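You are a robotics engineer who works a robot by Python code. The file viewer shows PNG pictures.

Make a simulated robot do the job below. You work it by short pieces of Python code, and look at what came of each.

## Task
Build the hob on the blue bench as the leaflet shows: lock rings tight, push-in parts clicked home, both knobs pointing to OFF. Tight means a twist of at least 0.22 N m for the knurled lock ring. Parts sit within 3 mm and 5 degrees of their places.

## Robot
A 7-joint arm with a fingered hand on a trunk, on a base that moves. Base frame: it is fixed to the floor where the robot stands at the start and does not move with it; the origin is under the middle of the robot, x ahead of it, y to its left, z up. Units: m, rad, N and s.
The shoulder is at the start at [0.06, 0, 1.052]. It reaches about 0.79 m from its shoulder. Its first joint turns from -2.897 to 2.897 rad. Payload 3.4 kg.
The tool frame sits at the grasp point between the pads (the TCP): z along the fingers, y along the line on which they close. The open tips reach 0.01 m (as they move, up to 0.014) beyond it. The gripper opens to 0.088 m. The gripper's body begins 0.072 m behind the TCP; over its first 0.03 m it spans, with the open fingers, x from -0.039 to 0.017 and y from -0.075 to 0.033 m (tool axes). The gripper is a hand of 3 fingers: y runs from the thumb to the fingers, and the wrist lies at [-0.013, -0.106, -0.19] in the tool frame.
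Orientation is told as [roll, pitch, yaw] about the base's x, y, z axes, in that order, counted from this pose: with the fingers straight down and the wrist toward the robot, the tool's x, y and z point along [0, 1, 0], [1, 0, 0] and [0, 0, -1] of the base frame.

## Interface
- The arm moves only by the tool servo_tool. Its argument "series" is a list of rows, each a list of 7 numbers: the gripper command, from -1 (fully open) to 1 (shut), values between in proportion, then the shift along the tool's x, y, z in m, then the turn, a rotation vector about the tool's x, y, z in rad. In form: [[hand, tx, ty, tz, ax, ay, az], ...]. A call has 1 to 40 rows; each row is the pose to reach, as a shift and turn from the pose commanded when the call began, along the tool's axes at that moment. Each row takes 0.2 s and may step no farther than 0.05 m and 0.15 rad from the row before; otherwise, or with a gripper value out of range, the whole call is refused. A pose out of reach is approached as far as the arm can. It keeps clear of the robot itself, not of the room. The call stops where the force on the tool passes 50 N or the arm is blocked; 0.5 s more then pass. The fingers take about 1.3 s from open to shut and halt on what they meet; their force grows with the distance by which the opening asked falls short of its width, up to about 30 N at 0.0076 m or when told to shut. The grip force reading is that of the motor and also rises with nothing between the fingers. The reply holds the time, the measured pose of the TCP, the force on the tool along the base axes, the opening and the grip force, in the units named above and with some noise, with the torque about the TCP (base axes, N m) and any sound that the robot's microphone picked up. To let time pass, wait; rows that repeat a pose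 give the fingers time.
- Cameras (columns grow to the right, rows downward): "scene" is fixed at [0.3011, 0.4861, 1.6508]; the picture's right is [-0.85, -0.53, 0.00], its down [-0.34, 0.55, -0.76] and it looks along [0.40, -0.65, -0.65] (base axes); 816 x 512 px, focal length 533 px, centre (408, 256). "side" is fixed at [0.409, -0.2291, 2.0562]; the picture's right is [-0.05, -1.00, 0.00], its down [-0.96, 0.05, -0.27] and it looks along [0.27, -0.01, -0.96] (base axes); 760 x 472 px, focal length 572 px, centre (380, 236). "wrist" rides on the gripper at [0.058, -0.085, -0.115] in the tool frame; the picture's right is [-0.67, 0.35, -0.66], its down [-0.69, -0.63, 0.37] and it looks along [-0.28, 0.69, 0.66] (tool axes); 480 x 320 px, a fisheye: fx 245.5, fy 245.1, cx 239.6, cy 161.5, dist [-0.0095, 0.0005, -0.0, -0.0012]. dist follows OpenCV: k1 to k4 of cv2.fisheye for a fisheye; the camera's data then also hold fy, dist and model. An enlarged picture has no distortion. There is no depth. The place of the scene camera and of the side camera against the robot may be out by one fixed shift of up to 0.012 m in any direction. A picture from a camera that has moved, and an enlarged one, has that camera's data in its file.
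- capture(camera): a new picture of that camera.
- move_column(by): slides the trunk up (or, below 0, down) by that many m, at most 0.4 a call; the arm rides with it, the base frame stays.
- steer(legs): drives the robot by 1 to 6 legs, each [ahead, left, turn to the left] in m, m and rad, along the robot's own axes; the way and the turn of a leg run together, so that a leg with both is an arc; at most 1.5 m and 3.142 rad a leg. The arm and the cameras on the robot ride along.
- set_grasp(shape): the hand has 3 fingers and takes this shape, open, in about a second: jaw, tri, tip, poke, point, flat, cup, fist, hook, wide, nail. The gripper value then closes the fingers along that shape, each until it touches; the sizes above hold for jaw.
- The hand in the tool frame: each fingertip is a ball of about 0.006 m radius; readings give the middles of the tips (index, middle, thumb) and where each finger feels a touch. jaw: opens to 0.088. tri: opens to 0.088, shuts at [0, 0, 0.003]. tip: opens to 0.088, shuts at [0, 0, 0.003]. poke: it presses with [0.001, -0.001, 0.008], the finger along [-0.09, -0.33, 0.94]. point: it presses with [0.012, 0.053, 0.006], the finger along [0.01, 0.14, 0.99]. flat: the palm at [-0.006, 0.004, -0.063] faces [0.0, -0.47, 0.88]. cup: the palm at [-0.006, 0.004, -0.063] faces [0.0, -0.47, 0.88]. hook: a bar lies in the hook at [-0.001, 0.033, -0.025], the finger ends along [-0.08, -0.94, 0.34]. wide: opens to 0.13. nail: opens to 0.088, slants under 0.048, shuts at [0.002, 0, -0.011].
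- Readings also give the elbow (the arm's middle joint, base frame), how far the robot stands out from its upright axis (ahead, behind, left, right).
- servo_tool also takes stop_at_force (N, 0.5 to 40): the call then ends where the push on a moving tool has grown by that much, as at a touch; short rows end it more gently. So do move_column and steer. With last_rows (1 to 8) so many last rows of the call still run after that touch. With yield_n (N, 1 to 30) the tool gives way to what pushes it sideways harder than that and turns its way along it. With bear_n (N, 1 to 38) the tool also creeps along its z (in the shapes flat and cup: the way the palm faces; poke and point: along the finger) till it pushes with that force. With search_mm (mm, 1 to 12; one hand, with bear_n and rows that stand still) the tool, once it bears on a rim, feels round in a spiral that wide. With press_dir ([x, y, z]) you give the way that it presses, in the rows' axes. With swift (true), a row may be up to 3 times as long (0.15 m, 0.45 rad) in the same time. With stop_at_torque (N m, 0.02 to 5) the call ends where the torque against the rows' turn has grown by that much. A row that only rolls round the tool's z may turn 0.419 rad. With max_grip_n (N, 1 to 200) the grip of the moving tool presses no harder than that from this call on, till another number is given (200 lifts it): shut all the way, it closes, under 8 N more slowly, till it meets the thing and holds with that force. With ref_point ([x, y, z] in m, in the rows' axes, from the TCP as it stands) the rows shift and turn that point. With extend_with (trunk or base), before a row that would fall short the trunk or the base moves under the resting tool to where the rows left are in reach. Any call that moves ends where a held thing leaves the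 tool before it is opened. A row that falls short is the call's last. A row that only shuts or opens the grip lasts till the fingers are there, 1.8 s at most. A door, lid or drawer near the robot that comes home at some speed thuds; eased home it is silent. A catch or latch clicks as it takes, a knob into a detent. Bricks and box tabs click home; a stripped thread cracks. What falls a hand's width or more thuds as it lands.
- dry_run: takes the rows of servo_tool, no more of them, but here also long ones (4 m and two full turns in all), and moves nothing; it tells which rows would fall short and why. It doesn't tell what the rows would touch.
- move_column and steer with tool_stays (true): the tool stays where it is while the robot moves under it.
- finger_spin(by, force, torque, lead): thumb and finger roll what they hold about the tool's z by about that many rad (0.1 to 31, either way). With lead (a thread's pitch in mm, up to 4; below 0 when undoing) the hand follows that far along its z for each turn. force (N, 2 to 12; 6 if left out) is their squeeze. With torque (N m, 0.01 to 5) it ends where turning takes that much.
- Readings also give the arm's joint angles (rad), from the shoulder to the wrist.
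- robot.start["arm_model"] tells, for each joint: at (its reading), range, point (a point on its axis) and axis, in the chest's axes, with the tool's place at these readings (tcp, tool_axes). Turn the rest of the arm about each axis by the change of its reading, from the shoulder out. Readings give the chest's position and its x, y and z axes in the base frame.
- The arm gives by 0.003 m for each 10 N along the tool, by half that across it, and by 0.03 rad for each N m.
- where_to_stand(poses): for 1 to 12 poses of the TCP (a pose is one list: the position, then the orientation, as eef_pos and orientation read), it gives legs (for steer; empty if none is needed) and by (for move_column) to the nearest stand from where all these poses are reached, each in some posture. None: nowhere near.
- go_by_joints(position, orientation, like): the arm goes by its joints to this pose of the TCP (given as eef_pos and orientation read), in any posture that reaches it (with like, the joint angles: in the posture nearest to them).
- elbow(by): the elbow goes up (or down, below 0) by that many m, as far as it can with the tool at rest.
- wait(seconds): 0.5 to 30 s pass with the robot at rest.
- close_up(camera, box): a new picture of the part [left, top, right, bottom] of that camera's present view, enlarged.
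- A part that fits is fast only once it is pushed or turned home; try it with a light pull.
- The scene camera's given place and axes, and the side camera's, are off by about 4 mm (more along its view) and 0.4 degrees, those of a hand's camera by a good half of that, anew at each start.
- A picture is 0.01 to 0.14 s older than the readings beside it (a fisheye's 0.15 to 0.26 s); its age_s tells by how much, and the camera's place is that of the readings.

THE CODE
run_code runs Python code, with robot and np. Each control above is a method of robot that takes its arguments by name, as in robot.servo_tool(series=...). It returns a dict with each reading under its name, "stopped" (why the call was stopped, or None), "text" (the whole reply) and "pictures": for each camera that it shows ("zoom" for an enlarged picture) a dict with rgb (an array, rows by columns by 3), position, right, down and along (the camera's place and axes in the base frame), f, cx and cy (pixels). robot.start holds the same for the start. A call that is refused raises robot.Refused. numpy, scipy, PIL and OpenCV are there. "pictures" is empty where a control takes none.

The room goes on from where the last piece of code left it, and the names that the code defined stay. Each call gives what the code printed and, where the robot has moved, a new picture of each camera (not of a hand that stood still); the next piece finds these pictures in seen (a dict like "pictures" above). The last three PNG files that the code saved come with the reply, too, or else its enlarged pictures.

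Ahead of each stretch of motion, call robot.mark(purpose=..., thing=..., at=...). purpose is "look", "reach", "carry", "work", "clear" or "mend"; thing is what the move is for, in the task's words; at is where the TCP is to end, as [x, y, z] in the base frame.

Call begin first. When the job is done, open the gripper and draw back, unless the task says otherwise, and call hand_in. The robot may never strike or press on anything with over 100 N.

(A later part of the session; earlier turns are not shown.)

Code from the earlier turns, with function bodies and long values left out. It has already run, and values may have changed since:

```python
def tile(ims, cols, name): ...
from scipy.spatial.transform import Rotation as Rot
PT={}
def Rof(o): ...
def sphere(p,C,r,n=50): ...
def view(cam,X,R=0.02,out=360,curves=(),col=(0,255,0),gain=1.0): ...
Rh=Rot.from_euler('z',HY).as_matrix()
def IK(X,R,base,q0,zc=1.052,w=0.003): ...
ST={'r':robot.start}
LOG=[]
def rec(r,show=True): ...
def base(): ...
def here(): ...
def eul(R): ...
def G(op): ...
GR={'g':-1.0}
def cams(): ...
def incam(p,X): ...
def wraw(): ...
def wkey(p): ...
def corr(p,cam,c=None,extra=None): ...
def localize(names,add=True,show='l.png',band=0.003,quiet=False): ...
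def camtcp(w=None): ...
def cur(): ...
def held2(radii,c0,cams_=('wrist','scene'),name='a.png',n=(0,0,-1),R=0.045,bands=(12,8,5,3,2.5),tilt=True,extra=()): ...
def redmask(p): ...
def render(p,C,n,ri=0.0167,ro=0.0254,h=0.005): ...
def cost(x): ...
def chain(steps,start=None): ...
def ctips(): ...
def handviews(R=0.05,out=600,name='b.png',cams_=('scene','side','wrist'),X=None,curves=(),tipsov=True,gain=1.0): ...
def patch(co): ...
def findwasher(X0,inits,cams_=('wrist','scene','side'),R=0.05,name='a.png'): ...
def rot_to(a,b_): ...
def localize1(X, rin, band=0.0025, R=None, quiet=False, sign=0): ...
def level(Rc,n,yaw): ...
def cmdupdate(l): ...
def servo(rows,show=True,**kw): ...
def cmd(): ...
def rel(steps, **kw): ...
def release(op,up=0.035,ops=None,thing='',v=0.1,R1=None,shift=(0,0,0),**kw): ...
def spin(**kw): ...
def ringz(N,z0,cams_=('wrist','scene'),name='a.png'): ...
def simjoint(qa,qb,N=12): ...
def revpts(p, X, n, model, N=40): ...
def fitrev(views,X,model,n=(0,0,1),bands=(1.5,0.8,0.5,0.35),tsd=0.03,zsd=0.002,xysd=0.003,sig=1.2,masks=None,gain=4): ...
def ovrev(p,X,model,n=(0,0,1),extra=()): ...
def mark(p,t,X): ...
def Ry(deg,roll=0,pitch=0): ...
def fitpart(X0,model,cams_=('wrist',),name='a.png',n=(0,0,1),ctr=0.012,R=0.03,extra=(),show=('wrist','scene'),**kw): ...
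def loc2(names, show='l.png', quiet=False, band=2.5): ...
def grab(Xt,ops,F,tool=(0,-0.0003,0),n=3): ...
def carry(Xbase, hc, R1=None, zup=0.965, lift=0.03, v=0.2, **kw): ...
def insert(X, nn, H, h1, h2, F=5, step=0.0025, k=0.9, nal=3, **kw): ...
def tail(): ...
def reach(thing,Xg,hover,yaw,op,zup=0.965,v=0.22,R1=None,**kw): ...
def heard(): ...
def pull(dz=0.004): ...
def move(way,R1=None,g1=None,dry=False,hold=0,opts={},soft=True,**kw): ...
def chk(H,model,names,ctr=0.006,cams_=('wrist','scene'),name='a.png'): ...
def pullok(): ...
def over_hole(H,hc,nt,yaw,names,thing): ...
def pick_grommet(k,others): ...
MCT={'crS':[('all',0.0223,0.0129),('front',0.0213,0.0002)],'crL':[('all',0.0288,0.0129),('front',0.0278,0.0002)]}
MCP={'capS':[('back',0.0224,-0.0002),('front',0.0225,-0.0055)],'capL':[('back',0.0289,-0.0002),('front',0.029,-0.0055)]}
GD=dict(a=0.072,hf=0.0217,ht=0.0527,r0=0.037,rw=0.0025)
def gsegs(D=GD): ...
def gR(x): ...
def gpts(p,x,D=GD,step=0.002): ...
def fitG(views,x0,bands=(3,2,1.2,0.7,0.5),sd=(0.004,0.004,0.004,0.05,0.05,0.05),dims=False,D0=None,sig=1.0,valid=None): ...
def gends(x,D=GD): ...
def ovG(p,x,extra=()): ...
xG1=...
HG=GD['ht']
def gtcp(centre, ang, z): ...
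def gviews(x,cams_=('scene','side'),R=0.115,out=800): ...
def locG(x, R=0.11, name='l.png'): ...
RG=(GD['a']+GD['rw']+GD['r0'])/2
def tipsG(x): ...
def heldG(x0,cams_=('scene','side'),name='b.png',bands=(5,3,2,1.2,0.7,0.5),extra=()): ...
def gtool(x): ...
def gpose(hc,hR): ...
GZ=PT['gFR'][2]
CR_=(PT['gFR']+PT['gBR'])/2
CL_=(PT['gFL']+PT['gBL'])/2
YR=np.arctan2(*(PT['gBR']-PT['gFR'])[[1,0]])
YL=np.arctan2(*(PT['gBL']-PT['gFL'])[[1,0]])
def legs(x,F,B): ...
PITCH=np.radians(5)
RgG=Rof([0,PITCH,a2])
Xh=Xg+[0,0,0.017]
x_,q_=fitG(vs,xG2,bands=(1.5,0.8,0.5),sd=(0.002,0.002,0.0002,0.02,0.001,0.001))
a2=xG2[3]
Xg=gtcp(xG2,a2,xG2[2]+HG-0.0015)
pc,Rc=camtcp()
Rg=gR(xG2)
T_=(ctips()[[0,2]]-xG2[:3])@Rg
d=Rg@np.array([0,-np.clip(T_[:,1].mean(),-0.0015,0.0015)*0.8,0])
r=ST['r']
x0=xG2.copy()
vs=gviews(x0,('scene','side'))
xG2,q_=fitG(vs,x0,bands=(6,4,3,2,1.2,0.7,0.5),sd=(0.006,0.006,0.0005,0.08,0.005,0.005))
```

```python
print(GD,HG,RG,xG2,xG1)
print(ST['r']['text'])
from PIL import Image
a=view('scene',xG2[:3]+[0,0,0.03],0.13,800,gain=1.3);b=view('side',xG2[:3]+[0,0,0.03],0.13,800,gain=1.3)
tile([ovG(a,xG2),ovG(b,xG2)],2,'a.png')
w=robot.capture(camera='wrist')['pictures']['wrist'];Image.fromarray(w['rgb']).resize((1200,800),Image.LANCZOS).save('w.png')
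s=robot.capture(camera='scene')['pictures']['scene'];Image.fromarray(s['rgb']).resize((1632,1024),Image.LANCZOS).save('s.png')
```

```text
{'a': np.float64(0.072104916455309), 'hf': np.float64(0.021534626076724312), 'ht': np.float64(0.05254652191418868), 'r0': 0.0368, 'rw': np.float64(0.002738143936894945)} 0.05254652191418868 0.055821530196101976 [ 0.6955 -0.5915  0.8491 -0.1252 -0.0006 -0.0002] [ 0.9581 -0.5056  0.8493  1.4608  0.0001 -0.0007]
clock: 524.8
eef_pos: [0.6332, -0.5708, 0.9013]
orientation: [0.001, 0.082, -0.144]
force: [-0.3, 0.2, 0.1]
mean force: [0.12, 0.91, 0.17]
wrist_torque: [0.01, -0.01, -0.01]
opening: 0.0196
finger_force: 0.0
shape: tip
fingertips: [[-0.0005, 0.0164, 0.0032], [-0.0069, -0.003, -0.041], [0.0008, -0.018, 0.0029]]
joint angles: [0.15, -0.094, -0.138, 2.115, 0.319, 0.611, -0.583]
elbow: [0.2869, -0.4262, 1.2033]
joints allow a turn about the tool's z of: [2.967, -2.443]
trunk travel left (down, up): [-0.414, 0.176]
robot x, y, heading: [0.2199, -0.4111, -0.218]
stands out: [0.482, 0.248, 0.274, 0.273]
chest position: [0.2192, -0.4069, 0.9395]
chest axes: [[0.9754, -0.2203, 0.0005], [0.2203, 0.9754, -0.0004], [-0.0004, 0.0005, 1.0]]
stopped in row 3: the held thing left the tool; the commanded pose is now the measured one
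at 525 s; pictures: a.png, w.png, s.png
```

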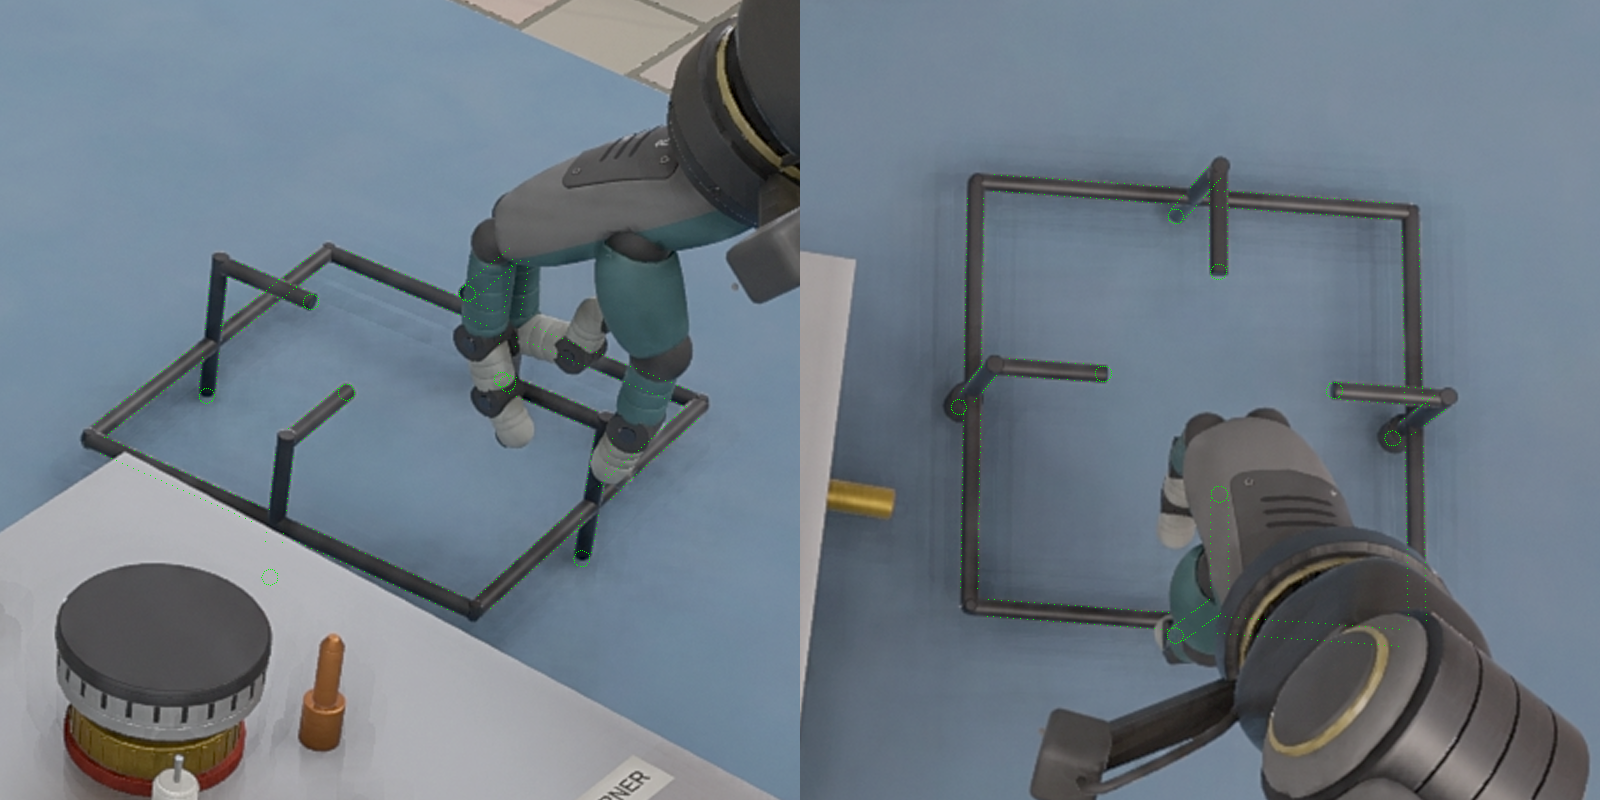

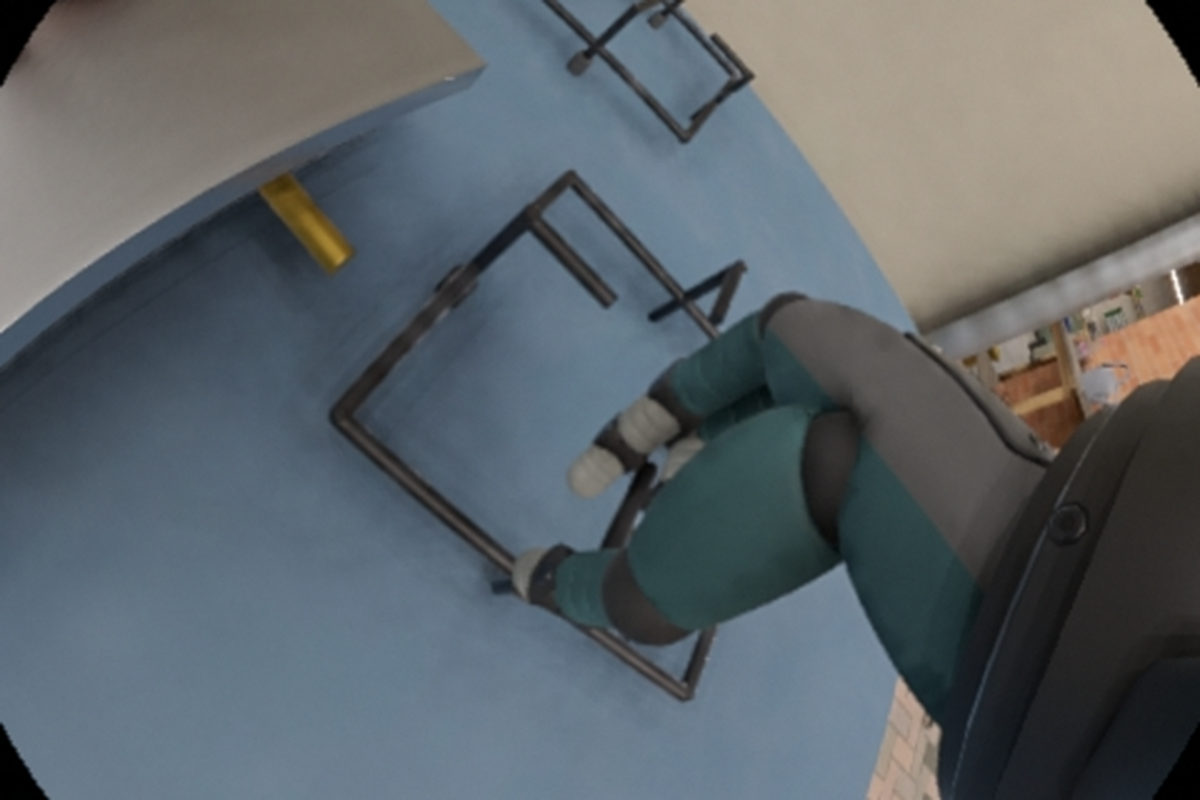

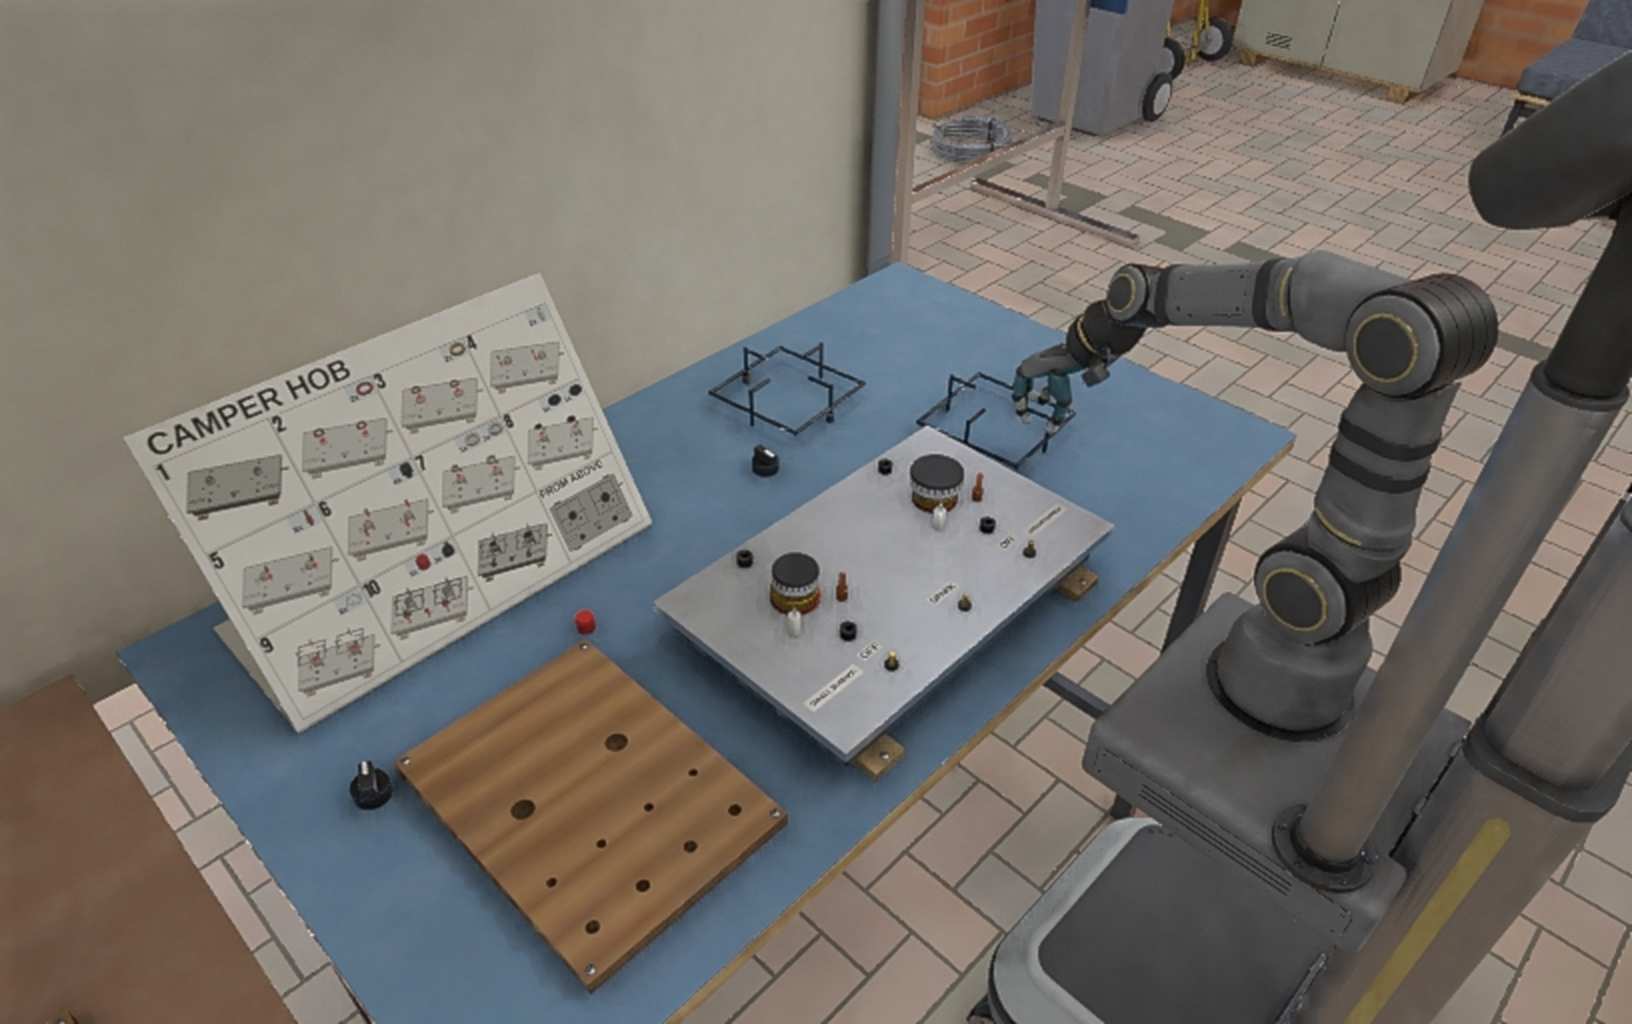

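```python
print('CR',CR_,YR,'CL',CL_,YL,GZ)
print(MCT,MCP)
for k in PT: print(k,np.round(Rh.T@np.array(PT[k]),4),end='; ')
def pgrip(x,k,beta,psi=0,r=0.0505,z0=0.0018):
    # jaw grip across top bar k (its outward direction is yaw x[3]+k*90deg); tool x points outward along the bar
    Rg=gR(x)@Rot.from_euler('z',(k-1)*np.pi/2).as_matrix()
    R=Rg@Rof([0,np.radians(beta),0])@Rot.from_euler('y',np.radians(psi)).as_matrix()
    B=x[:3]+Rg@np.array([0,r,HG]);return B-R[:,2]*z0,R,B
b=base();q0=np.array(ST['r']['joint angles'])
for zc in (0.942,1.05,1.10):
  for beta in (55,62):
    out=[];q=q0
    for x in (xG2,xG2+[0,0,0.12,0,0,0],np.r_[CR_[:2],0.969,YR,0,0],np.r_[CR_[:2],0.9096,YR,0,0]):
        X,R,B=pgrip(x,1,beta);q,e1,e2=IK(X,R,b,q,zc=zc);out.append((np.round(q,2).tolist(),round(e1*1e3,1),round(e2,3)))
    print(zc,beta);[print('   ',o) for o in out]
X,R,B=pgrip(xG2,1,58,8);print(X,R,R.T@gR(xG2)[:,1])
```

```text
CR [ 0.6687 -0.3577  0.9097] -0.21739273537574638 CL [ 0.7152 -0.1465  0.9096] -0.21726720753014206 0.9096437522542984
{'crS': [('all', 0.0223, 0.0129), ('front', 0.0213, 0.0002)], 'crL': [('all', 0.0288, 0.0129), ('front', 0.0278, 0.0002)]} {'capS': [('back', 0.0224, -0.0002), ('front', 0.0225, -0.0055)], 'capL': [('back', 0.0289, -0.0002), ('front', 0.029, -0.0055)]}
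capL [0.8235 0.2512 0.8775]; capS [0.8261 0.323  0.8775]; crL [0.7457 0.2231 0.8786]; crS [0.7459 0.3232 0.8786]; eL [0.6971 0.0422 0.9097]; eR [ 0.6965 -0.174   0.9096]; g1 [0.6159 0.3466 0.8768]; g2 [0.6158 0.2965 0.8768]; g3 [0.6156 0.2465 0.8768]; g4 [0.6155 0.1965 0.8768]; gBL [0.8021 0.0089 0.9096]; gBR [ 0.8016 -0.2074  0.9097]; gFL [0.658  0.0093 0.9096]; gFR [ 0.6574 -0.2069  0.9096]; nL [0.7299 0.0091 0.9336]; nR [ 0.7294 -0.2071  0.9336]; pL [ 0.697  -0.0239  0.9097]; pR [ 0.6964 -0.2401  0.9096]; r1 [ 0.6161 -0.478   0.8604]; r2 [ 1.0762 -0.1129  0.8604]; w1 [ 0.7645 -0.5975  0.8543]; w2 [ 1.0993 -0.5891  0.8543]; sL [0.6016 0.0097 0.9269]; sM [ 0.6018 -0.0983  0.9264]; sR [ 0.6018 -0.206   0.9265]; e1 [0.6708 0.3463 0.8976]; e2 [0.6708 0.2963 0.8976]; p1 [0.6706 0.2463 0.9017]; p2 [0.6705 0.1964 0.9016]; G2BL [ 1.0172 -0.4921  0.873 ]; G2topB [ 1.0225 -0.5645  0.9041]; w2b [ 1.1101 -0.6456  0.8543]; he1 [0.671  0.3465 0.8656]; he2 [0.6709 0.2964 0.8656]; hp1 [0.6707 0.2463 0.8656]; hp2 [0.6706 0.1963 0.8656]; hg2 [0.6158 0.2965 0.8656]; hg3 [0.6156 0.2465 0.8656]; hg4 [0.6155 0.1965 0.8656]; hcrS [0.7461 0.3232 0.8657]; hcrL [0.7458 0.2231 0.8657]; 0.942 55
    ([-0.04, 0.89, -0.22, 0.74, 0.1, 1.83, -0.21], np.float64(0.0), np.float64(0.0))
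    ([0.02, 0.76, -0.08, 0.58, 0.0, 2.01, -0.18], np.float64(20.6), np.float64(0.111))
    ([-0.28, 0.68, 0.24, 0.72, 0.0, 2.01, 0.49], np.float64(6.0), np.float64(0.036))
    ([-0.27, 0.67, 0.23, 0.91, -0.01, 1.85, 0.47], np.float64(0.0), np.float64(0.0))
0.942 62
    ([0.02, 1.04, -0.09, 0.51, 0.0, 2.01, -0.17], np.float64(3.6), np.float64(0.019))
    ([-0.0, 0.74, -0.11, 0.65, 0.0, 2.01, -0.19], np.float64(32.1), np.float64(0.179))
    ([-0.2, 0.68, 0.35, 0.77, 0.0, 2.01, 0.53], np.float64(15.7), np.float64(0.096))
    ([-0.25, 0.81, 0.28, 0.73, -0.0, 2.01, 0.49], np.float64(0.3), np.float64(0.002))
1.05 55
    ([-0.05, 0.96, -0.2, 0.97, 0.11, 1.53, -0.2], np.float64(0.0), np.float64(0.0))
    ([-0.03, 0.9, -0.21, 0.68, 0.1, 1.88, -0.2], np.float64(0.0), np.float64(0.0))
    ([-0.45, 0.66, -0.11, 1.08, 0.18, 1.7, 0.35], np.float64(0.0), np.float64(0.0))
    ([-0.46, 0.7, -0.11, 1.2, 0.18, 1.54, 0.33], np.float64(0.0), np.float64(0.0))
1.05 62
    ([-0.04, 1.13, -0.22, 0.71, 0.12, 1.74, -0.2], np.float64(0.0), np.float64(0.0))
    ([0.02, 1.01, -0.09, 0.53, 0.0, 2.01, -0.17], np.float64(5.9), np.float64(0.031))
    ([-0.36, 0.78, 0.01, 0.92, 0.15, 1.85, 0.38], np.float64(0.0), np.float64(0.0))
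    ([-0.36, 0.82, 0.01, 1.05, 0.15, 1.68, 0.36], np.float64(0.0), np.float64(0.0))
1.1 55
    ([-0.05, 1.04, -0.2, 0.99, 0.12, 1.43, -0.2], np.float64(0.0), np.float64(0.0))
    ([-0.05, 0.9, -0.22, 0.86, 0.11, 1.71, -0.21], np.float64(0.0), np.float64(0.0))
    ([-0.46, 0.69, -0.12, 1.19, 0.18, 1.56, 0.33], np.float64(0.0), np.float64(0.0))
    ([-0.46, 0.77, -0.11, 1.26, 0.19, 1.41, 0.31], np.float64(0.0), np.float64(0.0))
1.1 62
    ([-0.04, 1.21, -0.21, 0.72, 0.13, 1.65, -0.19], np.float64(0.0), np.float64(0.0))
    ([-0.02, 1.09, -0.22, 0.55, 0.11, 1.94, -0.2], np.float64(0.0), np.float64(0.0))
    ([-0.44, 0.81, -0.13, 1.03, 0.23, 1.72, 0.31], np.float64(0.0), np.float64(0.0))
    ([-0.44, 0.88, -0.12, 1.11, 0.24, 1.57, 0.29], np.float64(0.0), np.float64(0.0))
[ 0.7033 -0.5418  0.9025] [[ 0.2407  0.526  -0.8157]
 [ 0.9678 -0.0666  0.2426]
 [ 0.0733 -0.8479 -0.5251]] [0.9903 0.     0.1392]
at 525 s; pictures: none, as the robot has not moved
```

```python
BETA=57
Xg,Rg_,Bg=pgrip(xG2,1,BETA,8)
mark('mend','pan support',Xg)
rec(robot.move_column(by=0.15));LOG[-1]['reset']=True;cmdupdate(LOG[-1])
rec(robot.set_grasp(shape='jaw'));GR['g']=-1;LOG[-1]['reset']=True;cmdupdate(LOG[-1])
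Xh=Xg-0.022*Rg_[:,2]
way=[Xh+[0.004,0,0.05],Xh]
rows=move(way,R1=Rg_,g1=G(0.028),rot=(0.0,0.8),gr=(0.0,0.7),v=0.16,w=0.7,blend=0.04,dry=True)
```

```text
clock: 527.1 | eef_pos: [0.6342, -0.5712, 1.049] | orientation: [0.001, 0.084, -0.144] | force: [0.2, -0.2, 0.9] | wrist_torque: [-0.03, 0.01, 0.05] | opening: 0.021 | finger_force: 0.0 | fingertips: [[-0.0008, 0.017, 0.0043], [-0.0067, -0.0024, -0.0406], [0.0008, -0.018, 0.0029]]
clock: 528.0 | eef_pos: [0.6334, -0.5708, 1.0496] | orientation: [0.001, 0.082, -0.144] | force: [0.7, -0.2, 0.0] | wrist_torque: [0.01, 0.01, 0.02] | opening: 0.0784 | finger_force: 0.0 | fingertips: [[0.0045, 0.0456, 0.0028], [-0.0098, 0.0431, 0.0043], [0.0, -0.0489, 0.001]]
14 every row is in reach
at 528 s; pictures: scene, wrist, side
```

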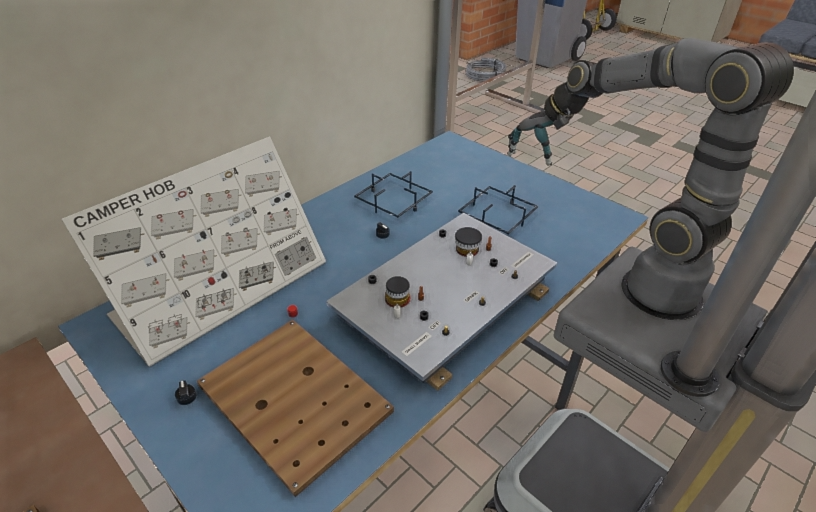

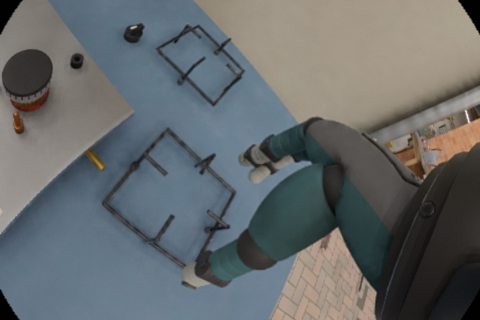

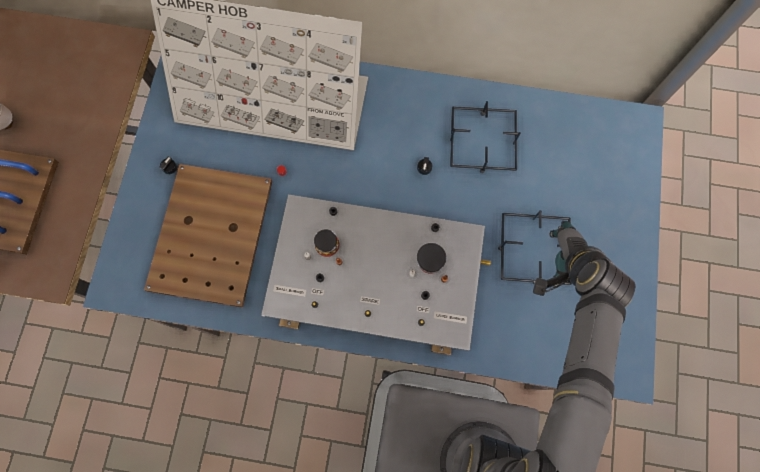

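```python
x=heldG(xG2,name=None,bands=(2,1.2,0.7,0.5));xG2=np.r_[x[:2],0.8492,x[3],0,0]
Xg,Rg_,Bg=pgrip(xG2,1,BETA,8)
mark('reach','pan support',Xg)
Xh=Xg-0.022*Rg_[:,2]
r=move([Xh+[0.004,0,0.05],Xh],R1=Rg_,g1=G(0.028),rot=(0.0,0.8),gr=(0.0,0.7),v=0.16,w=0.7,blend=0.04,hold=1)
locG(xG2)
pc,Rc=cur();print('tcp vs hover (tool axes)',np.round(Rc.T@(pc-Xh)*1e3,2),'arm reading',np.round(Rc.T@(here()[0]-Xh)*1e3,2),'rot',np.degrees(Rot.from_matrix(Rc@Rg_.T).as_rotvec()).round(2))
T_=ctips()
vs=[view(c,Bg,0.05,520,gain=1.3) for c in ('scene','side','wrist')]
tile([ovG(p,xG2,[sphere(p,t,0.006,40) for t in T_]) for p in vs],3,'a.png')
```

```text
support [ 0.6955 -0.5915  0.8491] yaw -7.16 tilt rotvec deg [ 0.01 -0.03] q 0.83
clock: 533.6 | eef_pos: [0.7222, -0.5474, 0.9149] | orientation: [0.139, 0.995, -0.128] | force: [0.7, 0.3, -0.9] | wrist_torque: [0.01, -0.03, -0.03] | opening: 0.0286 | finger_force: 0.1 | fingertips: [[0.0051, 0.0202, 0.0027], [-0.009, 0.0202, 0.0023], [-0.0003, -0.0209, 0.0014]] | joints allow a turn about the tool's z of: [0.698, -0.349]
support fit q 0.73 corr [-0.23  1.17  0.14 -0.1  -4.37 -0.08]
tcp vs hover (tool axes) [-0.31  0.06 -0.47] arm reading [ 0.02  0.4  -1.21] rot [ 0.05  0.11 -0.17]
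at 534 s; pictures: scene, wrist, side, l.png, a.png
```

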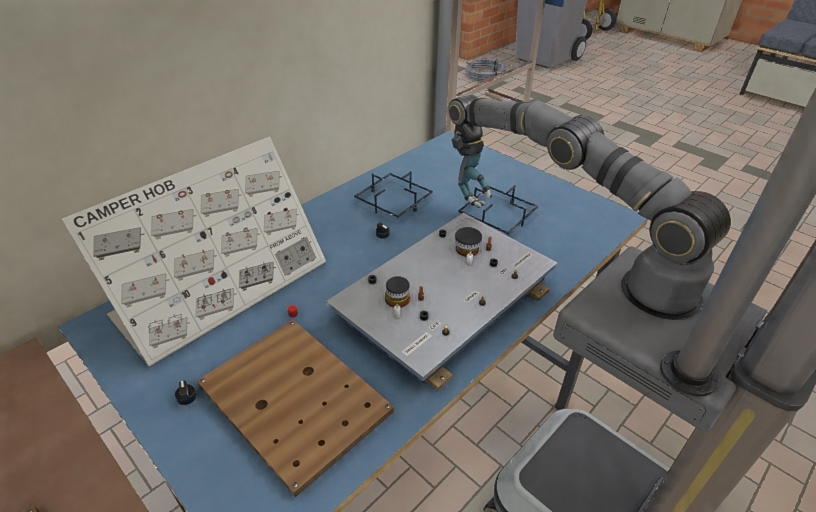

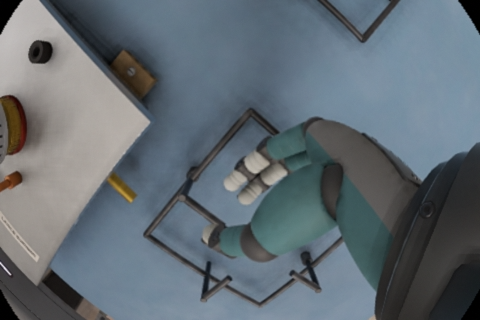

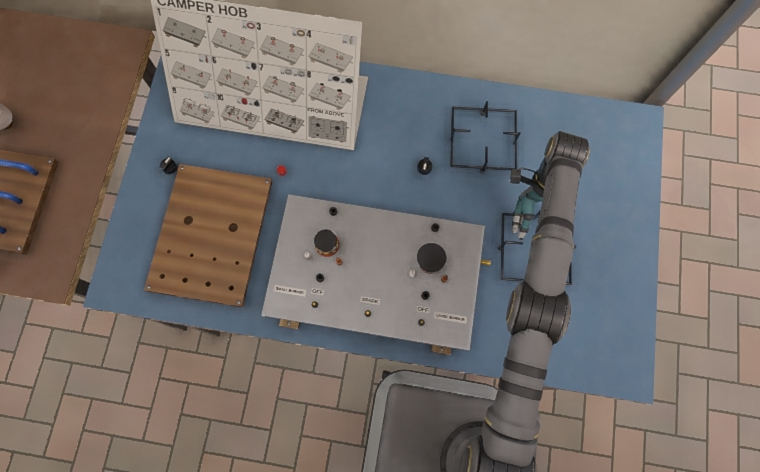

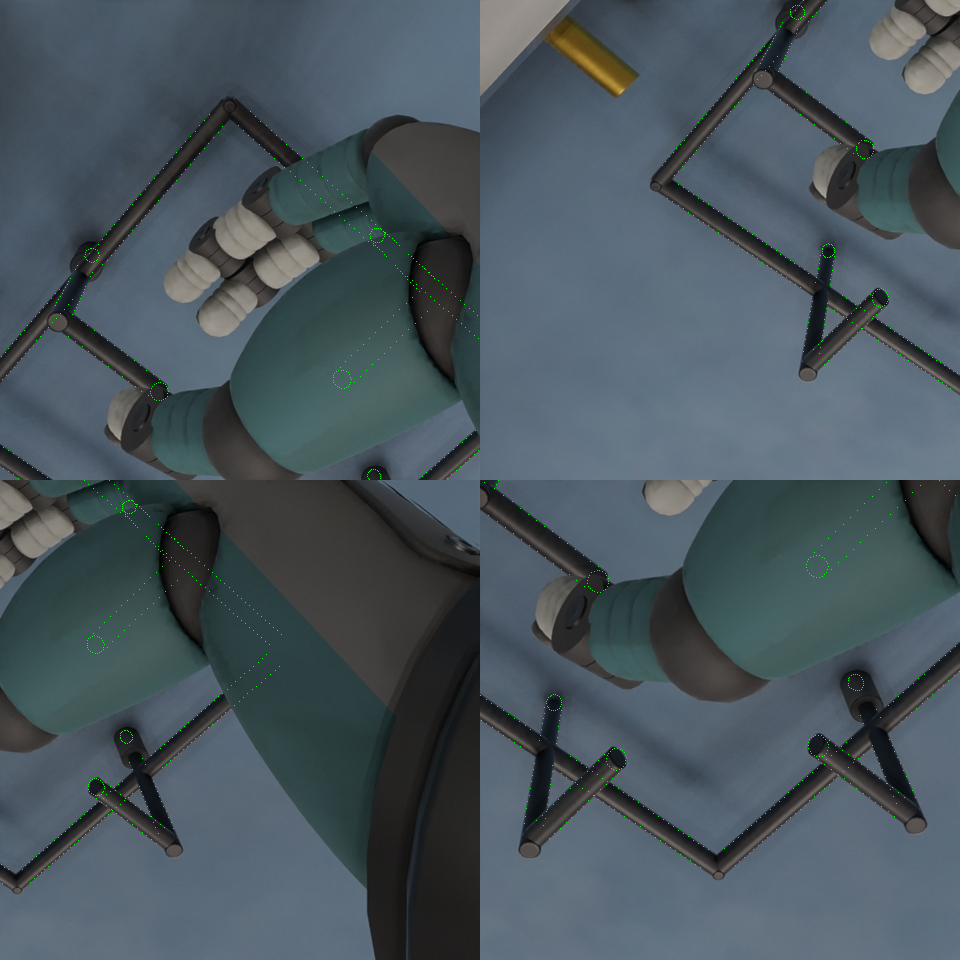

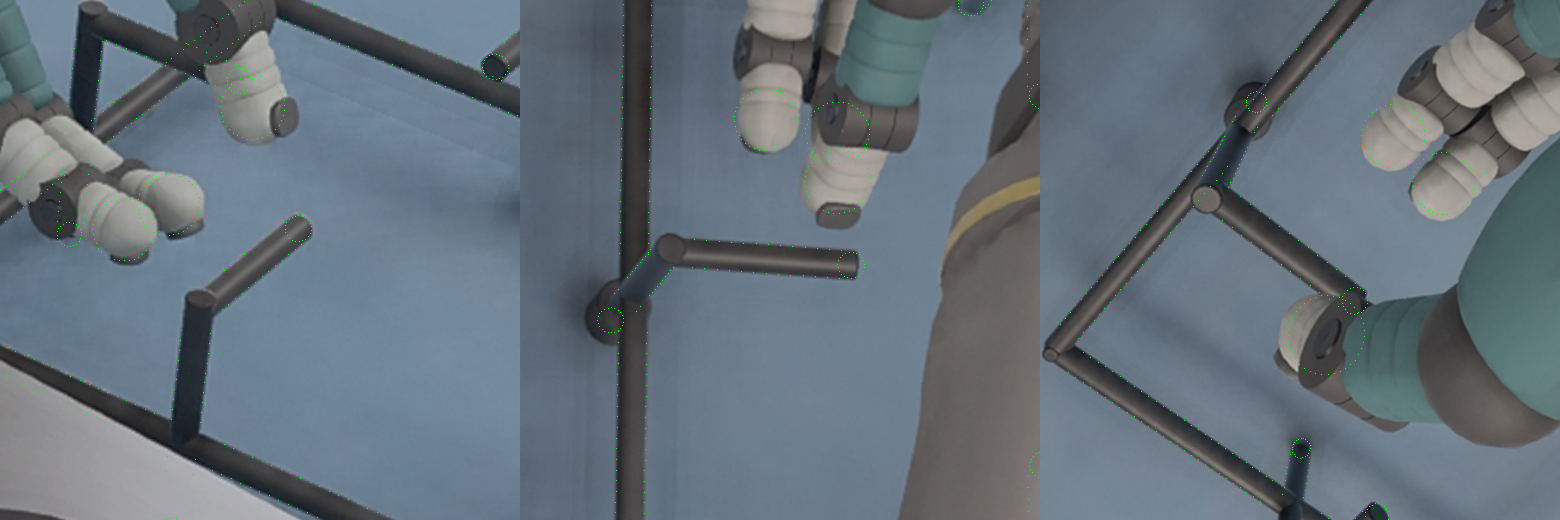

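```python
Xg,Rg_,Bg=pgrip(xG2,1,BETA,8,r=0.0505,z0=0.0012)
pc,Rc=cur();d=Xg-pc;print(np.round(Rc.T@d*1e3,2))
r=rel([(d*0.35,None),(d*0.75,None),(d*0.95,G(0.022)),(d,G(0.016)),(d,1.0),(d,1.0)],max_grip_n=200)
print(r['text'])
T_=ctips()
vs=[view(c,Bg,0.04,520,gain=1.3) for c in ('scene','side','wrist')]
tile([ovG(p,xG2,[sphere(p,t,0.006,40) for t in T_]) for p in vs],3,'a.png')
x=heldG(xG2,bands=(3,2,1.2,0.7,0.5))
```

```text
[ 0.25 -0.02 23.07]
clock: 536.4 | eef_pos: [0.7044, -0.5409, 0.9031] | orientation: [0.139, 0.995, -0.127] | force: [0.9, 0.2, 0.4] | mean force: [2.45, 0.15, 5.34] | wrist_torque: [-0.01, 0.01, -0.02] | opening: 0.0004 | finger_force: 1.2 | fingertips: [[0.0048, 0.0072, 0.003], [-0.0092, 0.0097, 0.0024], [0.0002, -0.0025, 0.0021]] | touch: [-, -, [-0.0022, -0.003, 0.0076]] | joints allow a turn about the tool's z of: [1.047, -0.698] | stopped in row 6: the held thing left the tool; the commanded pose is now the measured one
clock: 536.4
eef_pos: [0.7044, -0.5409, 0.9031]
orientation: [0.139, 0.995, -0.127]
force: [0.9, 0.2, 0.4]
mean force: [2.45, 0.15, 5.34]
wrist_torque: [-0.01, 0.01, -0.02]
opening: 0.0004
finger_force: 1.2
shape: jaw
fingertips: [[0.0048, 0.0072, 0.003], [-0.0092, 0.0097, 0.0024], [0.0002, -0.0025, 0.0021]]
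touch: [-, -, [-0.0022, -0.003, 0.0076]]
joint angles: [0.058, 1.084, -0.089, 0.887, 0.119, 1.534, -0.131]
elbow: [0.5145, -0.4898, 1.1837]
joints allow a turn about the tool's z of: [1.047, -0.698]
trunk travel left (down, up): [-0.563, 0.027]
robot x, y, heading: [0.2199, -0.4111, -0.218]
stands out: [0.653, 0.248, 0.274, 0.273]
chest position: [0.2207, -0.4069, 1.0899]
chest axes: [[0.9754, -0.2203, -0.0002], [0.2203, 0.9754, -0.0005], [0.0003, 0.0004, 1.0]]
stopped in row 6: the held thing left the tool; the commanded pose is now the measured one
support [ 0.6913 -0.5916  0.8483] yaw -5.35 tilt rotvec deg [0.19 2.29] q 0.78
at 536 s; pictures: scene, wrist, side, a.png, b.png
```

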